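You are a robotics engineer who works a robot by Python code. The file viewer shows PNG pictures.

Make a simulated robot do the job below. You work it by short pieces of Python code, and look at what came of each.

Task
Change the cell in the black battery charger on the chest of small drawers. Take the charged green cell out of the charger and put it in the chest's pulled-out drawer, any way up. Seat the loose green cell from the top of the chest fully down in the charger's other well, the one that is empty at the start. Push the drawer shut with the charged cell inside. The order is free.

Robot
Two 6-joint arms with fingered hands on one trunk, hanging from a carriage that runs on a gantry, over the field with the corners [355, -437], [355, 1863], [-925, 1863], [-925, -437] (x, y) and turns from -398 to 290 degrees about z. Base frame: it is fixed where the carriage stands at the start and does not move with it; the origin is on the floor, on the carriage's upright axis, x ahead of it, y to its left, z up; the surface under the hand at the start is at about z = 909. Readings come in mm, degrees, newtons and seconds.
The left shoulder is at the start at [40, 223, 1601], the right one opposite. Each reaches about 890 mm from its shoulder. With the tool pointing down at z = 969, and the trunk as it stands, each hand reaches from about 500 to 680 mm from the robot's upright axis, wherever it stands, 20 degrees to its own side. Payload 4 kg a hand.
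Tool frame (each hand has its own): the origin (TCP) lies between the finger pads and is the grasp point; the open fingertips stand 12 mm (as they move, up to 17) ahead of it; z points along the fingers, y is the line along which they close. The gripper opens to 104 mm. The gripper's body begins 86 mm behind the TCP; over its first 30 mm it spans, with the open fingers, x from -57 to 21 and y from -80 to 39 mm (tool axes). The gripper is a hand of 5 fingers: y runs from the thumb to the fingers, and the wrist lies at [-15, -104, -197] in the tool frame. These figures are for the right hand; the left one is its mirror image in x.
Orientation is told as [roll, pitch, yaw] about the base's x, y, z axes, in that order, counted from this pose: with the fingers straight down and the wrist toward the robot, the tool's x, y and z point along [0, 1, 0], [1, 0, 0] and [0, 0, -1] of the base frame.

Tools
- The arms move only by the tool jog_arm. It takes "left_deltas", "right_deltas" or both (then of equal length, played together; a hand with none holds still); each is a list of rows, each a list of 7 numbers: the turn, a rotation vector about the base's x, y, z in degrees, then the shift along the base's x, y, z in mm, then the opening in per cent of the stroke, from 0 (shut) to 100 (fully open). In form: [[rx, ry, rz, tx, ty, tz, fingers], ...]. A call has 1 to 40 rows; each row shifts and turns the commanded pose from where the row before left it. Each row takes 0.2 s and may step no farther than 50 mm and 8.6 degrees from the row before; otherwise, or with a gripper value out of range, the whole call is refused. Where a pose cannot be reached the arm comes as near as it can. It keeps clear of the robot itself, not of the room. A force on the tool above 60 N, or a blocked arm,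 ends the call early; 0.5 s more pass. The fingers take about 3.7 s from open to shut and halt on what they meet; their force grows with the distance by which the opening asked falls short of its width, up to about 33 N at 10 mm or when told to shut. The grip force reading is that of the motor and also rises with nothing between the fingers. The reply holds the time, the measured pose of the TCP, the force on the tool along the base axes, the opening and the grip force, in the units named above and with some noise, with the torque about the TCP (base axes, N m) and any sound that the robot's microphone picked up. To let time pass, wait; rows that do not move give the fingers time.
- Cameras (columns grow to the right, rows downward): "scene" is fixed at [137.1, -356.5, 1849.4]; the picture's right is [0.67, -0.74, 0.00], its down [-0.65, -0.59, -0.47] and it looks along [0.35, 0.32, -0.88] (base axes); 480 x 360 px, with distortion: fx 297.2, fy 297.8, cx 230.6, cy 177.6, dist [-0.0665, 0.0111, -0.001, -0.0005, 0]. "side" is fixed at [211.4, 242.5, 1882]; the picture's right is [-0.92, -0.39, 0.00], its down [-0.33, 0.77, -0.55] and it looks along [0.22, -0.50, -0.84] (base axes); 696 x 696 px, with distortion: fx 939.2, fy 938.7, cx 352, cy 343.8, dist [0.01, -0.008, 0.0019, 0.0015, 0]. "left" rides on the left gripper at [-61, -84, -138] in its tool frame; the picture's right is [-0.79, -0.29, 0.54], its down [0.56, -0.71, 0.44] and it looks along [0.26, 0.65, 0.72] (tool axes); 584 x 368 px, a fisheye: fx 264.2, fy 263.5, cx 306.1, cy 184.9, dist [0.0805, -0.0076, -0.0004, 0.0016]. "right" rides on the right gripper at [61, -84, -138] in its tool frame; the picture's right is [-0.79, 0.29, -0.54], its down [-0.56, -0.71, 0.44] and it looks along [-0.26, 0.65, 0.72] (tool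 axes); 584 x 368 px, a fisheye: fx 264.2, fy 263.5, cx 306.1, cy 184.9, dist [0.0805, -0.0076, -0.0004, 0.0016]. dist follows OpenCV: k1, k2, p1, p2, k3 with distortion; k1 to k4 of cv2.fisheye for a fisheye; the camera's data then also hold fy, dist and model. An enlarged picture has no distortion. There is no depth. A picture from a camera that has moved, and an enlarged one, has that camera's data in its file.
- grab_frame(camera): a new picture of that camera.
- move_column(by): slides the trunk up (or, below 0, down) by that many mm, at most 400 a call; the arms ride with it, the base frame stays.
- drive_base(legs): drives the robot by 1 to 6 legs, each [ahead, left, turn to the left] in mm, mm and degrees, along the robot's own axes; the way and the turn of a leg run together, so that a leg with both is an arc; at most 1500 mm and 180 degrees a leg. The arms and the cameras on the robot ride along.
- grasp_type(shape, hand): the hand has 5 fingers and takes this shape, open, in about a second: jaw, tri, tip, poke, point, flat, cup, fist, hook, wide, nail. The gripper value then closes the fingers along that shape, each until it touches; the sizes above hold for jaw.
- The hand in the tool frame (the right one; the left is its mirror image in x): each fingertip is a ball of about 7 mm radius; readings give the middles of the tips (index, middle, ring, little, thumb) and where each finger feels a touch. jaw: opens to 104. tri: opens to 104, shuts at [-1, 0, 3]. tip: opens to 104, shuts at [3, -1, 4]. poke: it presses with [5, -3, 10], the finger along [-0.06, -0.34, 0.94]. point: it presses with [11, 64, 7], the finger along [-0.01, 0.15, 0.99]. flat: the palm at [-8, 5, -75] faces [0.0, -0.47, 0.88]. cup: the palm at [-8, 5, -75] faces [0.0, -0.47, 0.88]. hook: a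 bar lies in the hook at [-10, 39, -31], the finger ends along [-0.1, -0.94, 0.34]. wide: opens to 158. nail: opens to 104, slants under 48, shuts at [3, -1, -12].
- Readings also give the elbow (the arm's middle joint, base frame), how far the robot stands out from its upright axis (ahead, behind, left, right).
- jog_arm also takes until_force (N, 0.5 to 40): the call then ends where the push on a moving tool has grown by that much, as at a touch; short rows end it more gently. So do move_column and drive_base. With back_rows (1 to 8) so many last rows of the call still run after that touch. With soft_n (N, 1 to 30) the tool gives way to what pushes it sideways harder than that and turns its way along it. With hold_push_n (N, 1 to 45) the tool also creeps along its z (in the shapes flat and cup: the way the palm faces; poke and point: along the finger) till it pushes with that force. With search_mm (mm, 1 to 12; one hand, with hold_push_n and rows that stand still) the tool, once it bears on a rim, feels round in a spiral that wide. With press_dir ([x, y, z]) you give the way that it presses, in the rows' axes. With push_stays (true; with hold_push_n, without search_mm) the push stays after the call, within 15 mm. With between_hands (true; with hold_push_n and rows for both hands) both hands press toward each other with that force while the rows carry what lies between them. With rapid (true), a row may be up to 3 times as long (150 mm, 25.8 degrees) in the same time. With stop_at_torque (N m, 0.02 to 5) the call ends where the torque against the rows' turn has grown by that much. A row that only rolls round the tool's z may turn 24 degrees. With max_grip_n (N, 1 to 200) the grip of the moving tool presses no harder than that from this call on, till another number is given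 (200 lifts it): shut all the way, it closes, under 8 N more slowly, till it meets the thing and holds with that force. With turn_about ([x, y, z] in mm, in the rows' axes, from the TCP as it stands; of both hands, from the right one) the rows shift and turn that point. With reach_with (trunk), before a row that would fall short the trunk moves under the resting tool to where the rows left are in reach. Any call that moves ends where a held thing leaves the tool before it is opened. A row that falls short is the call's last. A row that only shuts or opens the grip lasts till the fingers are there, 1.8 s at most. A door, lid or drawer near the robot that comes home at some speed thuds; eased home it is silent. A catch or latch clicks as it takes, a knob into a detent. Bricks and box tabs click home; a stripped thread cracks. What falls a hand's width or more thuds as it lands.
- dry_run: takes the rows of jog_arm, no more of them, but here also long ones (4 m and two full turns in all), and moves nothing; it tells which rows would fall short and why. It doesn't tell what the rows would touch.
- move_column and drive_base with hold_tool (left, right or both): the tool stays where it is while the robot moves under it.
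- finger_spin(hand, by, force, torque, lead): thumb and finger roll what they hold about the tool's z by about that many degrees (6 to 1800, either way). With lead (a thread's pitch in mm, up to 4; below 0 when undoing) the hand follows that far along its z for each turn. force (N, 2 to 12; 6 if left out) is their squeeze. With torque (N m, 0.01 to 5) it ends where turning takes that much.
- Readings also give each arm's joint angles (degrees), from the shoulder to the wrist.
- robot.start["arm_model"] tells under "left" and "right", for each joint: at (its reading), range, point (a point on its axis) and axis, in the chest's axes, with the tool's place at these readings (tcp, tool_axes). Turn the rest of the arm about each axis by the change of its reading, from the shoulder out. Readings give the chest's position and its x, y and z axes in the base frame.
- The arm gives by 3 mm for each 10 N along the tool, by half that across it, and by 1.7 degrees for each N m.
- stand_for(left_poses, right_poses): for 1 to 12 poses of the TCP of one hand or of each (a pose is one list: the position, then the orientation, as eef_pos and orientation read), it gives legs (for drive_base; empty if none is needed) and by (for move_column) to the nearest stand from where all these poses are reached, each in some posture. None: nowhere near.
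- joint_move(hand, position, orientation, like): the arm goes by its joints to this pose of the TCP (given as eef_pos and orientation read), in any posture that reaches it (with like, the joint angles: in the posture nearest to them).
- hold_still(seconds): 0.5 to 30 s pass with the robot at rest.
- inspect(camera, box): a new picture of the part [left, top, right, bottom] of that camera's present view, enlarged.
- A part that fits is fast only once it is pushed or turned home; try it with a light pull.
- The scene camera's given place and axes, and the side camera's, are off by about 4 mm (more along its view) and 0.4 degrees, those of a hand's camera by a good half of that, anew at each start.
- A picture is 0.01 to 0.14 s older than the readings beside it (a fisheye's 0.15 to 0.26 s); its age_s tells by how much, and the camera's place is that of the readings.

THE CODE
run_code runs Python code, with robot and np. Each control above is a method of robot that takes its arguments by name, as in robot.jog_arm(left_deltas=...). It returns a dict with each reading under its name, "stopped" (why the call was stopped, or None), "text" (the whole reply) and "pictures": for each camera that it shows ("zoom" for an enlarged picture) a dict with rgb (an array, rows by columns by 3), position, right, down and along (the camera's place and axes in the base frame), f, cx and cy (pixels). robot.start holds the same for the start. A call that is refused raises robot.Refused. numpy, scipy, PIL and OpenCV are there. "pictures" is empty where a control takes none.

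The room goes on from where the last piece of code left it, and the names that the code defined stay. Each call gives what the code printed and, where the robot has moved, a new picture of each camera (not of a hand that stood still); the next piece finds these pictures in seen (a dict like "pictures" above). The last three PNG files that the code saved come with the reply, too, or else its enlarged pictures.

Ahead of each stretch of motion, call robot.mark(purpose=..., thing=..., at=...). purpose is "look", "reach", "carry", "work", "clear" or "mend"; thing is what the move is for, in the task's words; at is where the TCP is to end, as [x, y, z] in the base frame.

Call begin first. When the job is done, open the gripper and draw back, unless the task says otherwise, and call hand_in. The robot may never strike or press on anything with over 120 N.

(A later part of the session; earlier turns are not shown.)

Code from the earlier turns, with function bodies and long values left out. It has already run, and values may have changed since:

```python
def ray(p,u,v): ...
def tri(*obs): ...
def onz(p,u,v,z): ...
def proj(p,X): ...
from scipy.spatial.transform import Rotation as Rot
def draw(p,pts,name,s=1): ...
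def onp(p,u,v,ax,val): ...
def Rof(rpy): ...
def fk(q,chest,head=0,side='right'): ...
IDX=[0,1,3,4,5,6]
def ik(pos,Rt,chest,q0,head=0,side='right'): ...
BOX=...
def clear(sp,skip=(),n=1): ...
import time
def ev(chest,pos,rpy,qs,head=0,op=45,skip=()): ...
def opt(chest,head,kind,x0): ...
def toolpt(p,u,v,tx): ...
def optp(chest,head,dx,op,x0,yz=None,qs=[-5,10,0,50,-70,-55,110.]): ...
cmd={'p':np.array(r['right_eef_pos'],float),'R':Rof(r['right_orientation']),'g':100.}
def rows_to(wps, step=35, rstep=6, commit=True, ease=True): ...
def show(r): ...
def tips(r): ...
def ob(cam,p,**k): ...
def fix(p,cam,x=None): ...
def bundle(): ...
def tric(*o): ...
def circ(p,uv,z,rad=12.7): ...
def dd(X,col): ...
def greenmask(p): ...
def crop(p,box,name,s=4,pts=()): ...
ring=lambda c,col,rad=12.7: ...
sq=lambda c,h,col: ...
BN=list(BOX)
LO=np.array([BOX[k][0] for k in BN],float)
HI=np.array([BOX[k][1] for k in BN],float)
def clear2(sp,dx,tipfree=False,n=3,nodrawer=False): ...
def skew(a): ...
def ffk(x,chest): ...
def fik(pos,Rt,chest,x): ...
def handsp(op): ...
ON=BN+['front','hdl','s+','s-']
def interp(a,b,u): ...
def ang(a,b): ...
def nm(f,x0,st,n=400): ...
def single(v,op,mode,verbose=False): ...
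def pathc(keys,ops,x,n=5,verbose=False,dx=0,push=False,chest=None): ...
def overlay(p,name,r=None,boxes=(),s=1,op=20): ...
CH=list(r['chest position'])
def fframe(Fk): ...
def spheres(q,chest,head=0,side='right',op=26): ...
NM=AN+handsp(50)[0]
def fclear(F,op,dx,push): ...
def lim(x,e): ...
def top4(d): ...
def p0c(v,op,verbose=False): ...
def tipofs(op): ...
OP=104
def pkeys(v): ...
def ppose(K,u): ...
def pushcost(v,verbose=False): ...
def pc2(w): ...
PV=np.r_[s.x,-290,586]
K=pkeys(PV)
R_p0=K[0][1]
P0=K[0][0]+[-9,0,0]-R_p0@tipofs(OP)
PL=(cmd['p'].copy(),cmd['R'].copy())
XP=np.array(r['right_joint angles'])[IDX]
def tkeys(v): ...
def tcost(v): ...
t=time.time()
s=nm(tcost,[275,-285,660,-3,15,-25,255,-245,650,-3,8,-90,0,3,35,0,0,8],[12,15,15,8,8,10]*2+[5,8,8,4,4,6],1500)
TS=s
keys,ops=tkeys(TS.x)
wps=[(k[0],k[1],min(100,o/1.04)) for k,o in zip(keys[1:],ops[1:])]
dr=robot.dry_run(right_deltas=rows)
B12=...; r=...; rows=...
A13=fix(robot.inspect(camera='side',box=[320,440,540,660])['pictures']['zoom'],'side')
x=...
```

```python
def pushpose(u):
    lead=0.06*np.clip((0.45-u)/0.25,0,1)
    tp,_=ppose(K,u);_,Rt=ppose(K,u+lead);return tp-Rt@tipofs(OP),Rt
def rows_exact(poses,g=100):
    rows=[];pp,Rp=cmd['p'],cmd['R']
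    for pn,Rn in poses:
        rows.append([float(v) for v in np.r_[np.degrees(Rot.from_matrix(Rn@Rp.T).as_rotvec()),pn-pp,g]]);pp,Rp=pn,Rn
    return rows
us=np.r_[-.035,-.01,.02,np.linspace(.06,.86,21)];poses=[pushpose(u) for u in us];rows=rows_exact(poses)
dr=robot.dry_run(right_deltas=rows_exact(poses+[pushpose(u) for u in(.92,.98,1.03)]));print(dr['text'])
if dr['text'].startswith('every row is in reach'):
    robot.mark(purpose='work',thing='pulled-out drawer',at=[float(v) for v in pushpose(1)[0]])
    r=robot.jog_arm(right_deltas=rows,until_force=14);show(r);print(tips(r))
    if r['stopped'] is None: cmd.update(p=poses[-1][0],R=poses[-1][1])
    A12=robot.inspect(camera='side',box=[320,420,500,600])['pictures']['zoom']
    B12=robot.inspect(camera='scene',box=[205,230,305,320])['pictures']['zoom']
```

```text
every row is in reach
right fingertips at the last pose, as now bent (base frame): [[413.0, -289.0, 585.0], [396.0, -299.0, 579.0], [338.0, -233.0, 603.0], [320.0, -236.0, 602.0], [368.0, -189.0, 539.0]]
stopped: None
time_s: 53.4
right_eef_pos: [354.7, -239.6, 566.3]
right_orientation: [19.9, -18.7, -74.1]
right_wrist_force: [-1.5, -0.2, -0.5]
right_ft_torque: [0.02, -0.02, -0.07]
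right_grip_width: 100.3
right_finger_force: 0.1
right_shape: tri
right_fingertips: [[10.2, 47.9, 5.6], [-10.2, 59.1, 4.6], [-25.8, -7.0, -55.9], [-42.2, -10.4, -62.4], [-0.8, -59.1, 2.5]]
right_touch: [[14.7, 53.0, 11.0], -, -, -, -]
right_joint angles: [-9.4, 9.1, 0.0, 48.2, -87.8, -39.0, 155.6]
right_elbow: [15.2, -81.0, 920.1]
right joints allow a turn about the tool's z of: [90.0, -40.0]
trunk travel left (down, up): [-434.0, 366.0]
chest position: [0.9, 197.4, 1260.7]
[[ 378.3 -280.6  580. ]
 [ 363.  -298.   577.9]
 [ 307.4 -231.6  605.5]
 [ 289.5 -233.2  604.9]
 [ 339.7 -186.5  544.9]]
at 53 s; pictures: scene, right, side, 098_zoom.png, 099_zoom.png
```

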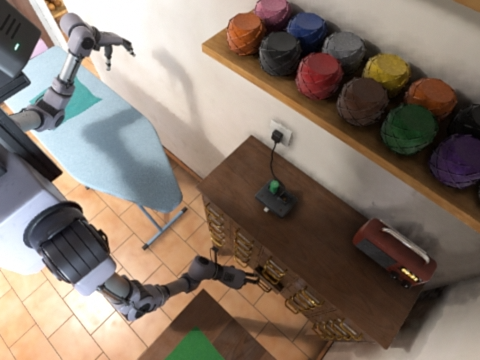

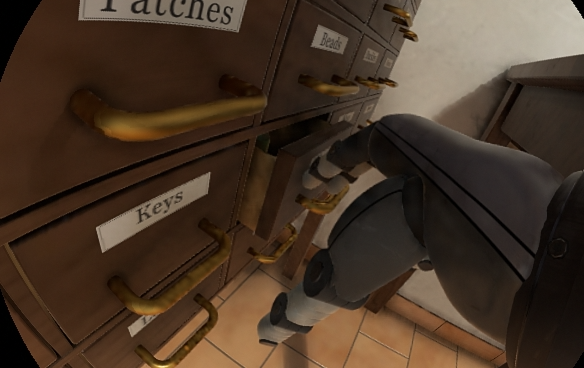

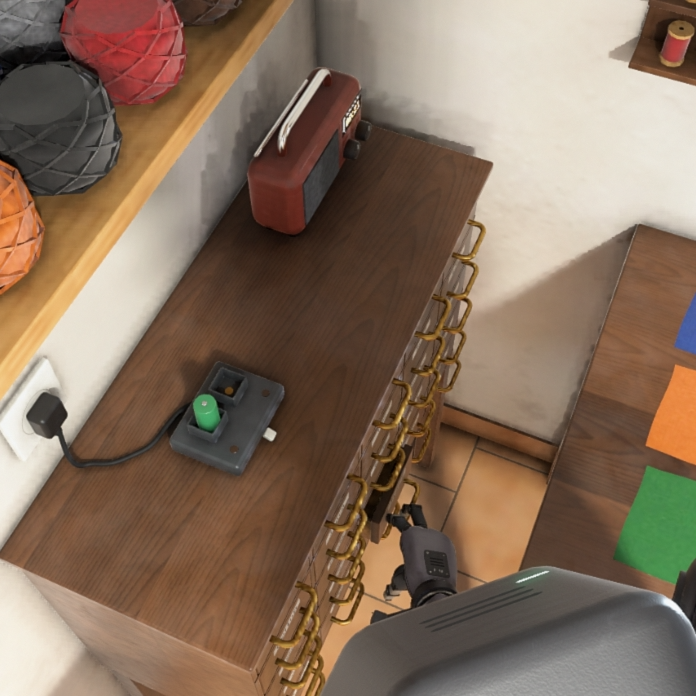

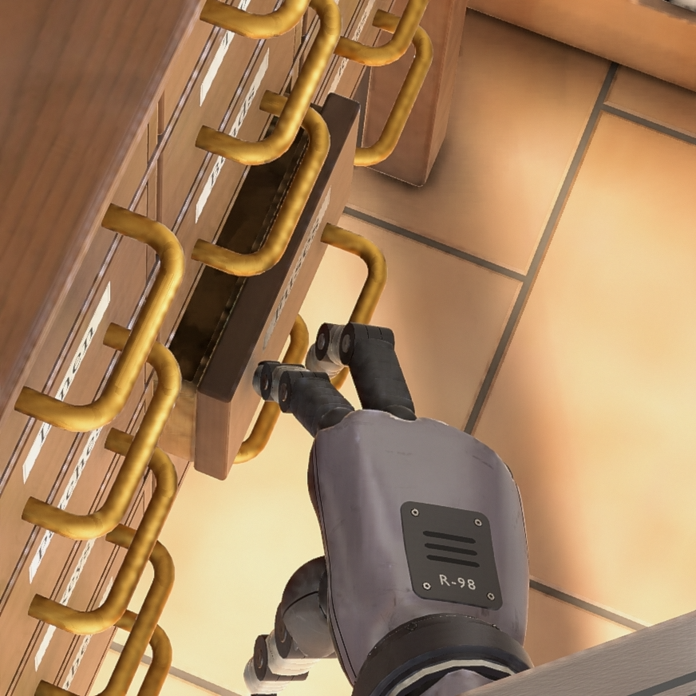

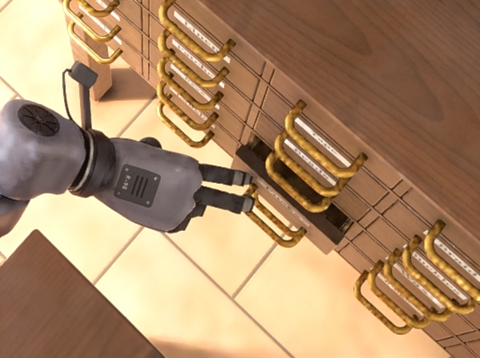

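```python
a12=fix(A12,'side');print('front outer corner',onp(a12,230,401,1,-259.3),onp(a12,360,103,1,-394))
x=np.array(r['right_joint angles'])[IDX];tipn=np.array([10.2,48,5.6]);t0=cmd['p']+cmd['R']@tipn
for rv in([0,0,0],[0,-3,0],[0,0,4],[0,-3,4],[0,-4,7],[-3,-3,7]):
    Rt=Rot.from_rotvec(np.radians(rv)).as_matrix()@cmd['R'];p=t0+[31,0,0]-Rt@tipn
    x2,e,Fk=fik(p,Rt,CH,x);d=fclear(Fk,100,187,True);print(rv,x2,round(e,1),[(round(d[:,j].min()),NM[d[:,j].argmin()],ON[j]) for j in np.argsort(d.min(0))[:8]])
```

```text
front outer corner [ 385.1 -259.3  610. ] [ 385.5 -394.   609.1]
[0, 0, 0] [ -4.7   8.9  43.6 -88.9 -38.7 155.6] 0.0 [(4, 'th', 'h1_1'), (7, 'palm', 'h1_2'), (13, 'fing', 'h0_2'), (15, 'fing', 'chest'), (17, 'tip', 'hdl'), (17, 'fing', 'front'), (30, 'cam', 'h2_2'), (33, 'fing', 's+')]
[0, -3, 0] [ -4.4   9.4  41.2 -94.5 -38.8 163.6] 0.0 [(3, 'th', 'h1_1'), (10, 'palm', 'h1_2'), (13, 'fing', 'h0_2'), (16, 'tip', 'hdl'), (17, 'fing', 'chest'), (18, 'fing', 'front'), (32, 'cam', 'h2_2'), (34, 'elbow', 'table')]
[0, 0, 4] [ -6.3  10.5  44.7 -92.3 -35.3 157.6] 0.0 [(10, 'th', 'h1_1'), (12, 'palm', 'h1_2'), (12, 'fing', 'h0_2'), (15, 'fing', 'chest'), (17, 'tip', 'hdl'), (17, 'fing', 'front'), (26, 'elbow', 'table'), (32, 'wrist', 'leg')]
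[0, -3, 4] [ -6.   11.1  42.3 -98.5 -35.7 166.1] 0.1 [(9, 'th', 'h1_1'), (13, 'fing', 'h0_2'), (14, 'palm', 'h1_2'), (16, 'tip', 'hdl'), (17, 'fing', 'chest'), (18, 'fing', 'front'), (21, 'elbow', 'table'), (24, 'wrist', 'leg')]
[0, -4, 7] [  -6.8   12.6   42.  -104.1  -33.7  171.6] 0.0 [(6, 'wrist', 'apron'), (6, 'wrist', 'leg'), (9, 'wrist2', 'apron2'), (10, 'elbow', 'table'), (13, 'th', 'h1_1'), (13, 'fing', 'h0_2'), (16, 'tip', 'hdl'), (17, 'fing', 'chest')]
[-3, -3, 7] [  -5.6   11.9   39.8 -105.9  -36.4  170.8] 0.2 [(11, 'wrist', 'apron'), (11, 'wrist', 'leg'), (13, 'fing', 'h0_2'), (14, 'elbow', 'table'), (15, 'th', 'h1_1'), (15, 'wrist2', 'apron2'), (17, 'palm', 'h1_2'), (17, 'fing', 'chest')]
at 53 s; pictures: none, as the robot has not moved
```

```python
poses=[]
for s_ in[3,8,13,18,22,25,27,29,31,33,35,37]:
    Rt=Rot.from_rotvec(np.radians([-.7,-.7,4.2])*min(1,s_/22)).as_matrix()@cmd['R'];poses.append((t0+[s_,-2*min(1,s_/22),0]-Rt@tipn,Rt))
r=robot.jog_arm(right_deltas=rows_exact(poses),until_force=6);show(r);print(tips(r))
A14=robot.inspect(camera='side',box=[320,420,500,600])['pictures']['zoom']
C14=robot.inspect(camera='right',box=[230,90,390,250])['pictures']['zoom']
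B14=robot.inspect(camera='scene',box=[225,235,305,305])['pictures']['zoom']
```

```text
stopped: stopped in row 12 (right hand): the force on the tool changed by as much as was asked; the commanded pose now lies on the row's line, as far along as the tool got
time_s: 56.3
right_eef_pos: [379.4, -243.3, 564.2]
right_orientation: [20.4, -19.9, -70.4]
right_wrist_force: [-4.4, -0.5, -1.4]
right_ft_torque: [0.03, 0.0, -0.13]
right_grip_width: 101.4
right_finger_force: 0.0
right_shape: tri
right_fingertips: [[9.9, 48.3, 5.4], [-10.2, 59.1, 4.6], [-25.8, -7.0, -55.9], [-42.2, -10.4, -62.4], [0.5, -60.5, 2.6]]
right_touch: [[13.8, 55.8, 11.5], -, -, -, -]
right_joint angles: [-5.6, 10.6, 0.0, 42.9, -94.3, -36.0, 160.3]
right_elbow: [37.2, -86.1, 919.9]
right joints allow a turn about the tool's z of: [90.0, -30.0]
trunk travel left (down, up): [-434.0, 366.0]
chest position: [-1.9, 197.7, 1261.3]
heard: thud
stopped in row 12 (right hand): the force on the tool changed by as much as was asked; the commanded pose now lies on the row's line, as far along as the tool got
[[ 405.3 -282.9  579.1]
 [ 391.4 -300.8  576.9]
 [ 331.1 -237.8  602.6]
 [ 313.4 -240.6  601.8]
 [ 361.9 -190.   541.5]]
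at 56 s; pictures: scene, right, side, 102_zoom.png, 103_zoom.png, 104_zoom.png
```

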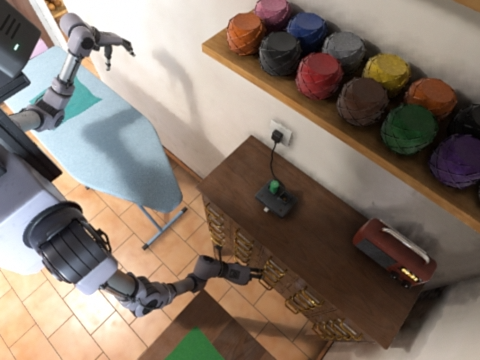

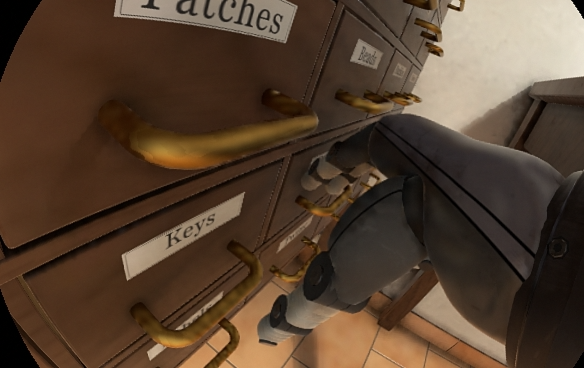

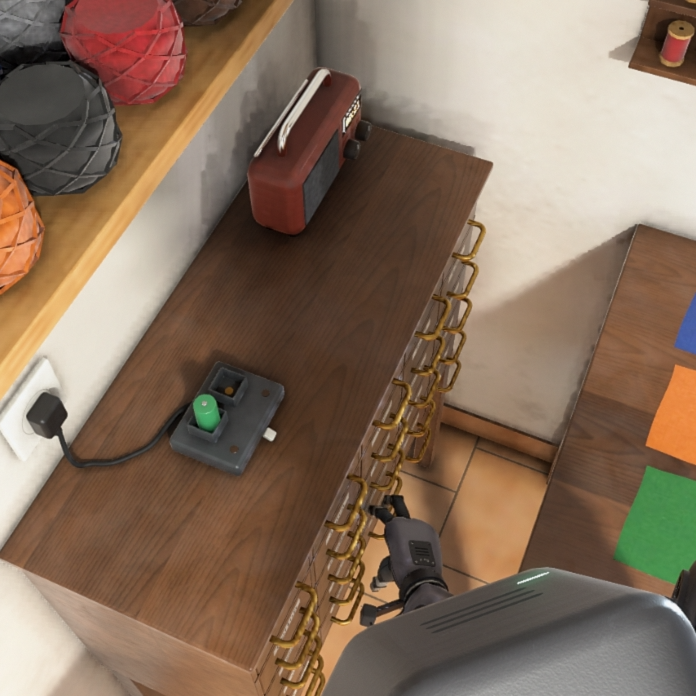

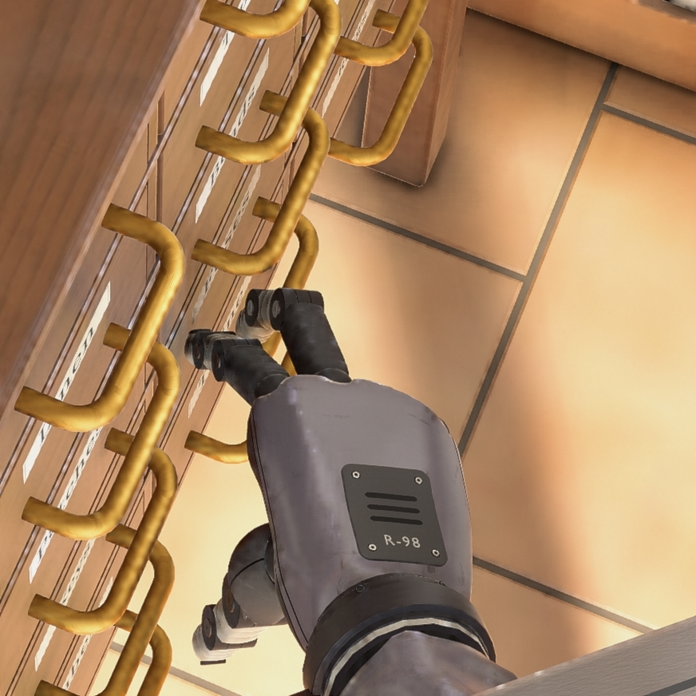

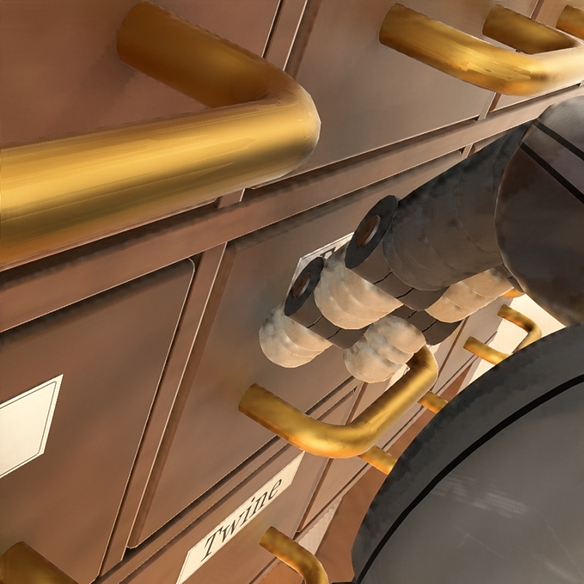

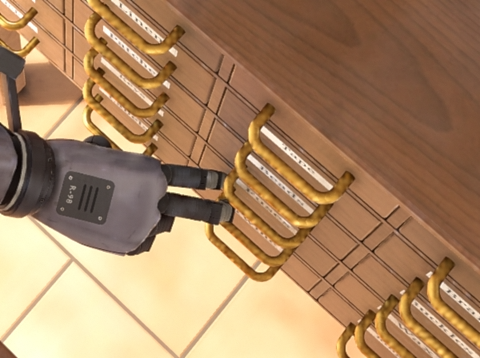

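```python
cmd.update(p=np.array(r['right_eef_pos']),R=Rof(r['right_orientation']),g=100.)
x=np.array(r['right_joint angles'])[IDX]
k1=(cmd['p']+[-30,14,3],Rof([19,-18,-72]));k2=(cmd['p']+[-95,110,45],Rof([10,-8,-74]))
ds,pen,_,_=pathc([(cmd['p'],cmd['R']),k1,k2],[104]*3,x,n=4,verbose=True,dx=187,push=True)
rows=rows_to([(k1[0],k1[1],100),(k2[0],k2[1],100)],step=20)
dr=robot.dry_run(right_deltas=rows);print(dr['text'])
if ds.min()>12 and dr['text'].startswith('every row is in reach'):
    robot.mark(purpose='clear',thing='drawer',at=[float(v) for v in k2[0]])
    r=robot.jog_arm(right_deltas=rows);show(r)
    A15=robot.inspect(camera='side',box=[320,400,470,550])['pictures']['zoom']
    A16=robot.inspect(camera='side',box=[150,330,360,490])['pictures']['zoom']
    B15=robot.inspect(camera='scene',box=[215,170,325,300])['pictures']['zoom']
```

```text
0 0.25 [ 371.7 -239.8  565. ] [ -7.6  10.1  45.7 -92.  -36.5 157.9] 0.2 13.3 fing h0_2
0 0.5 [ 364.3 -236.3  565.7] [ -8.9   9.6  47.7 -90.  -37.  155.9] 0.1 14.9 fing h0_2
0 0.75 [ 356.8 -232.8  566.4] [-10.2   9.1  49.6 -88.1 -37.5 153.9] 0.1 18.7 fing h0_2
0 1.0 [ 349.3 -229.3  567.2] [-11.5   8.6  51.5 -86.4 -38.  152.1] 0.1 23.9 fing h0_2
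1 0.25 [ 333.2 -205.3  577.7] [-15.4   5.5  60.5 -77.6 -40.4 140. ] 0.1 35.7 fing h1_2
1 0.5 [ 316.9 -181.3  588.2] [-18.7   2.2  68.1 -71.  -43.3 129.8] 0.0 39.4 fing h1_2
1 0.75 [ 300.7 -157.3  598.7] [-21.4  -1.2  74.8 -66.3 -46.5 121.4] 0.0 53.1 tip h1_2
1 1.0 [ 284.4 -133.3  609.2] [-23.8  -5.   80.5 -63.2 -49.7 114.3] 0.0 24.4 wrist2 board
every row is in reach
right fingertips at the last pose, as now bent (base frame): [[312.0, -178.0, 613.0], [296.0, -193.0, 612.0], [250.0, -130.0, 659.0], [233.0, -132.0, 662.0], [272.0, -77.0, 600.0]]
stopped: None
time_s: 58.5
right_eef_pos: [288.6, -131.4, 611.2]
right_orientation: [10.1, -8.0, -73.6]
right_wrist_force: [-0.7, -0.2, 0.3]
right_ft_torque: [-0.04, -0.02, 0.02]
right_grip_width: 102.1
right_finger_force: 0.2
right_shape: tri
right_fingertips: [[11.2, 58.3, 2.9], [-10.2, 59.1, 4.6], [-25.8, -7.0, -55.9], [-42.2, -10.4, -62.4], [0.5, -60.5, 2.6]]
right_joint angles: [-23.3, -4.8, 0.0, 80.4, -62.7, -49.6, 113.6]
right_elbow: [-66.1, 6.6, 934.2]
right joints allow a turn about the tool's z of: [90.0, -70.0]
trunk travel left (down, up): [-434.0, 366.0]
chest position: [0.3, 198.9, 1260.7]
at 58 s; pictures: scene, right, side, 108_zoom.png, 109_zoom.png, 110_zoom.png
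```

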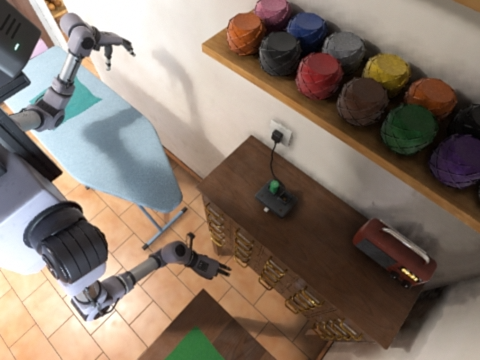

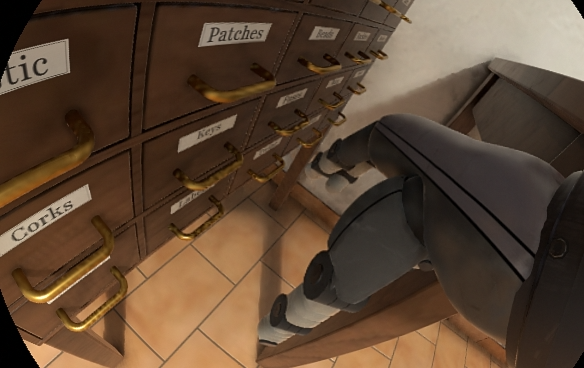

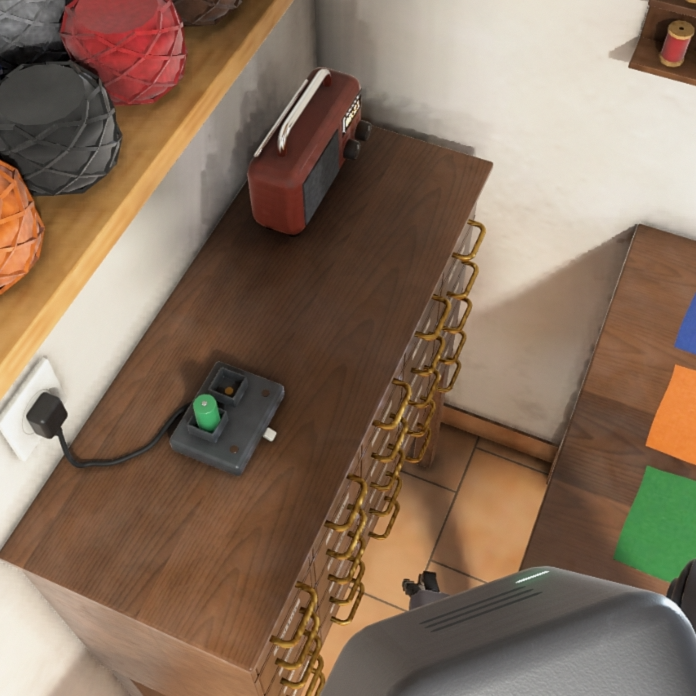

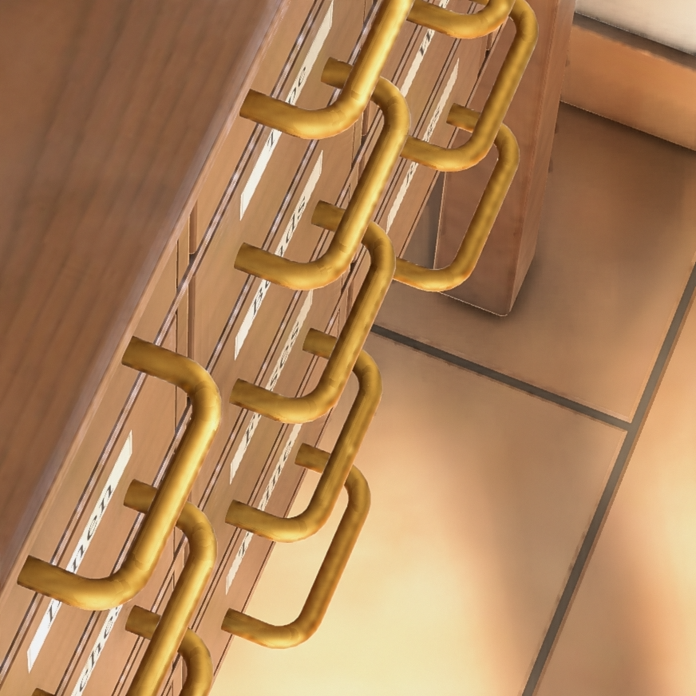

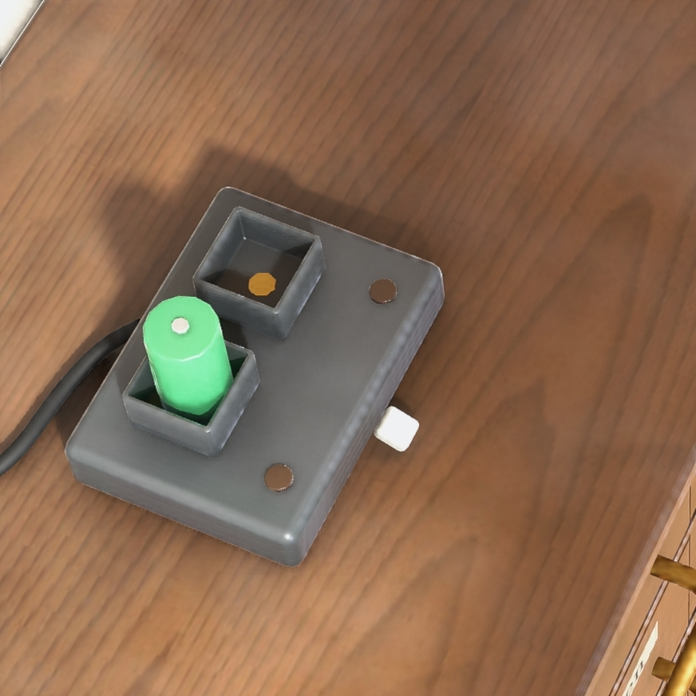

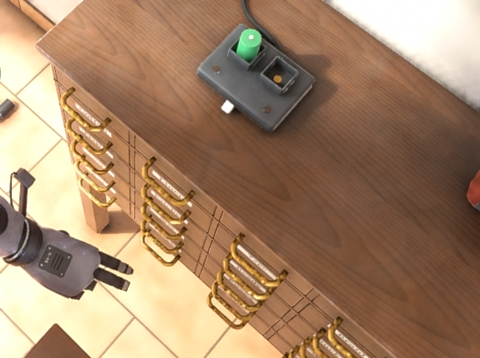

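Request:
hand_in()

```text
Handed in.
```

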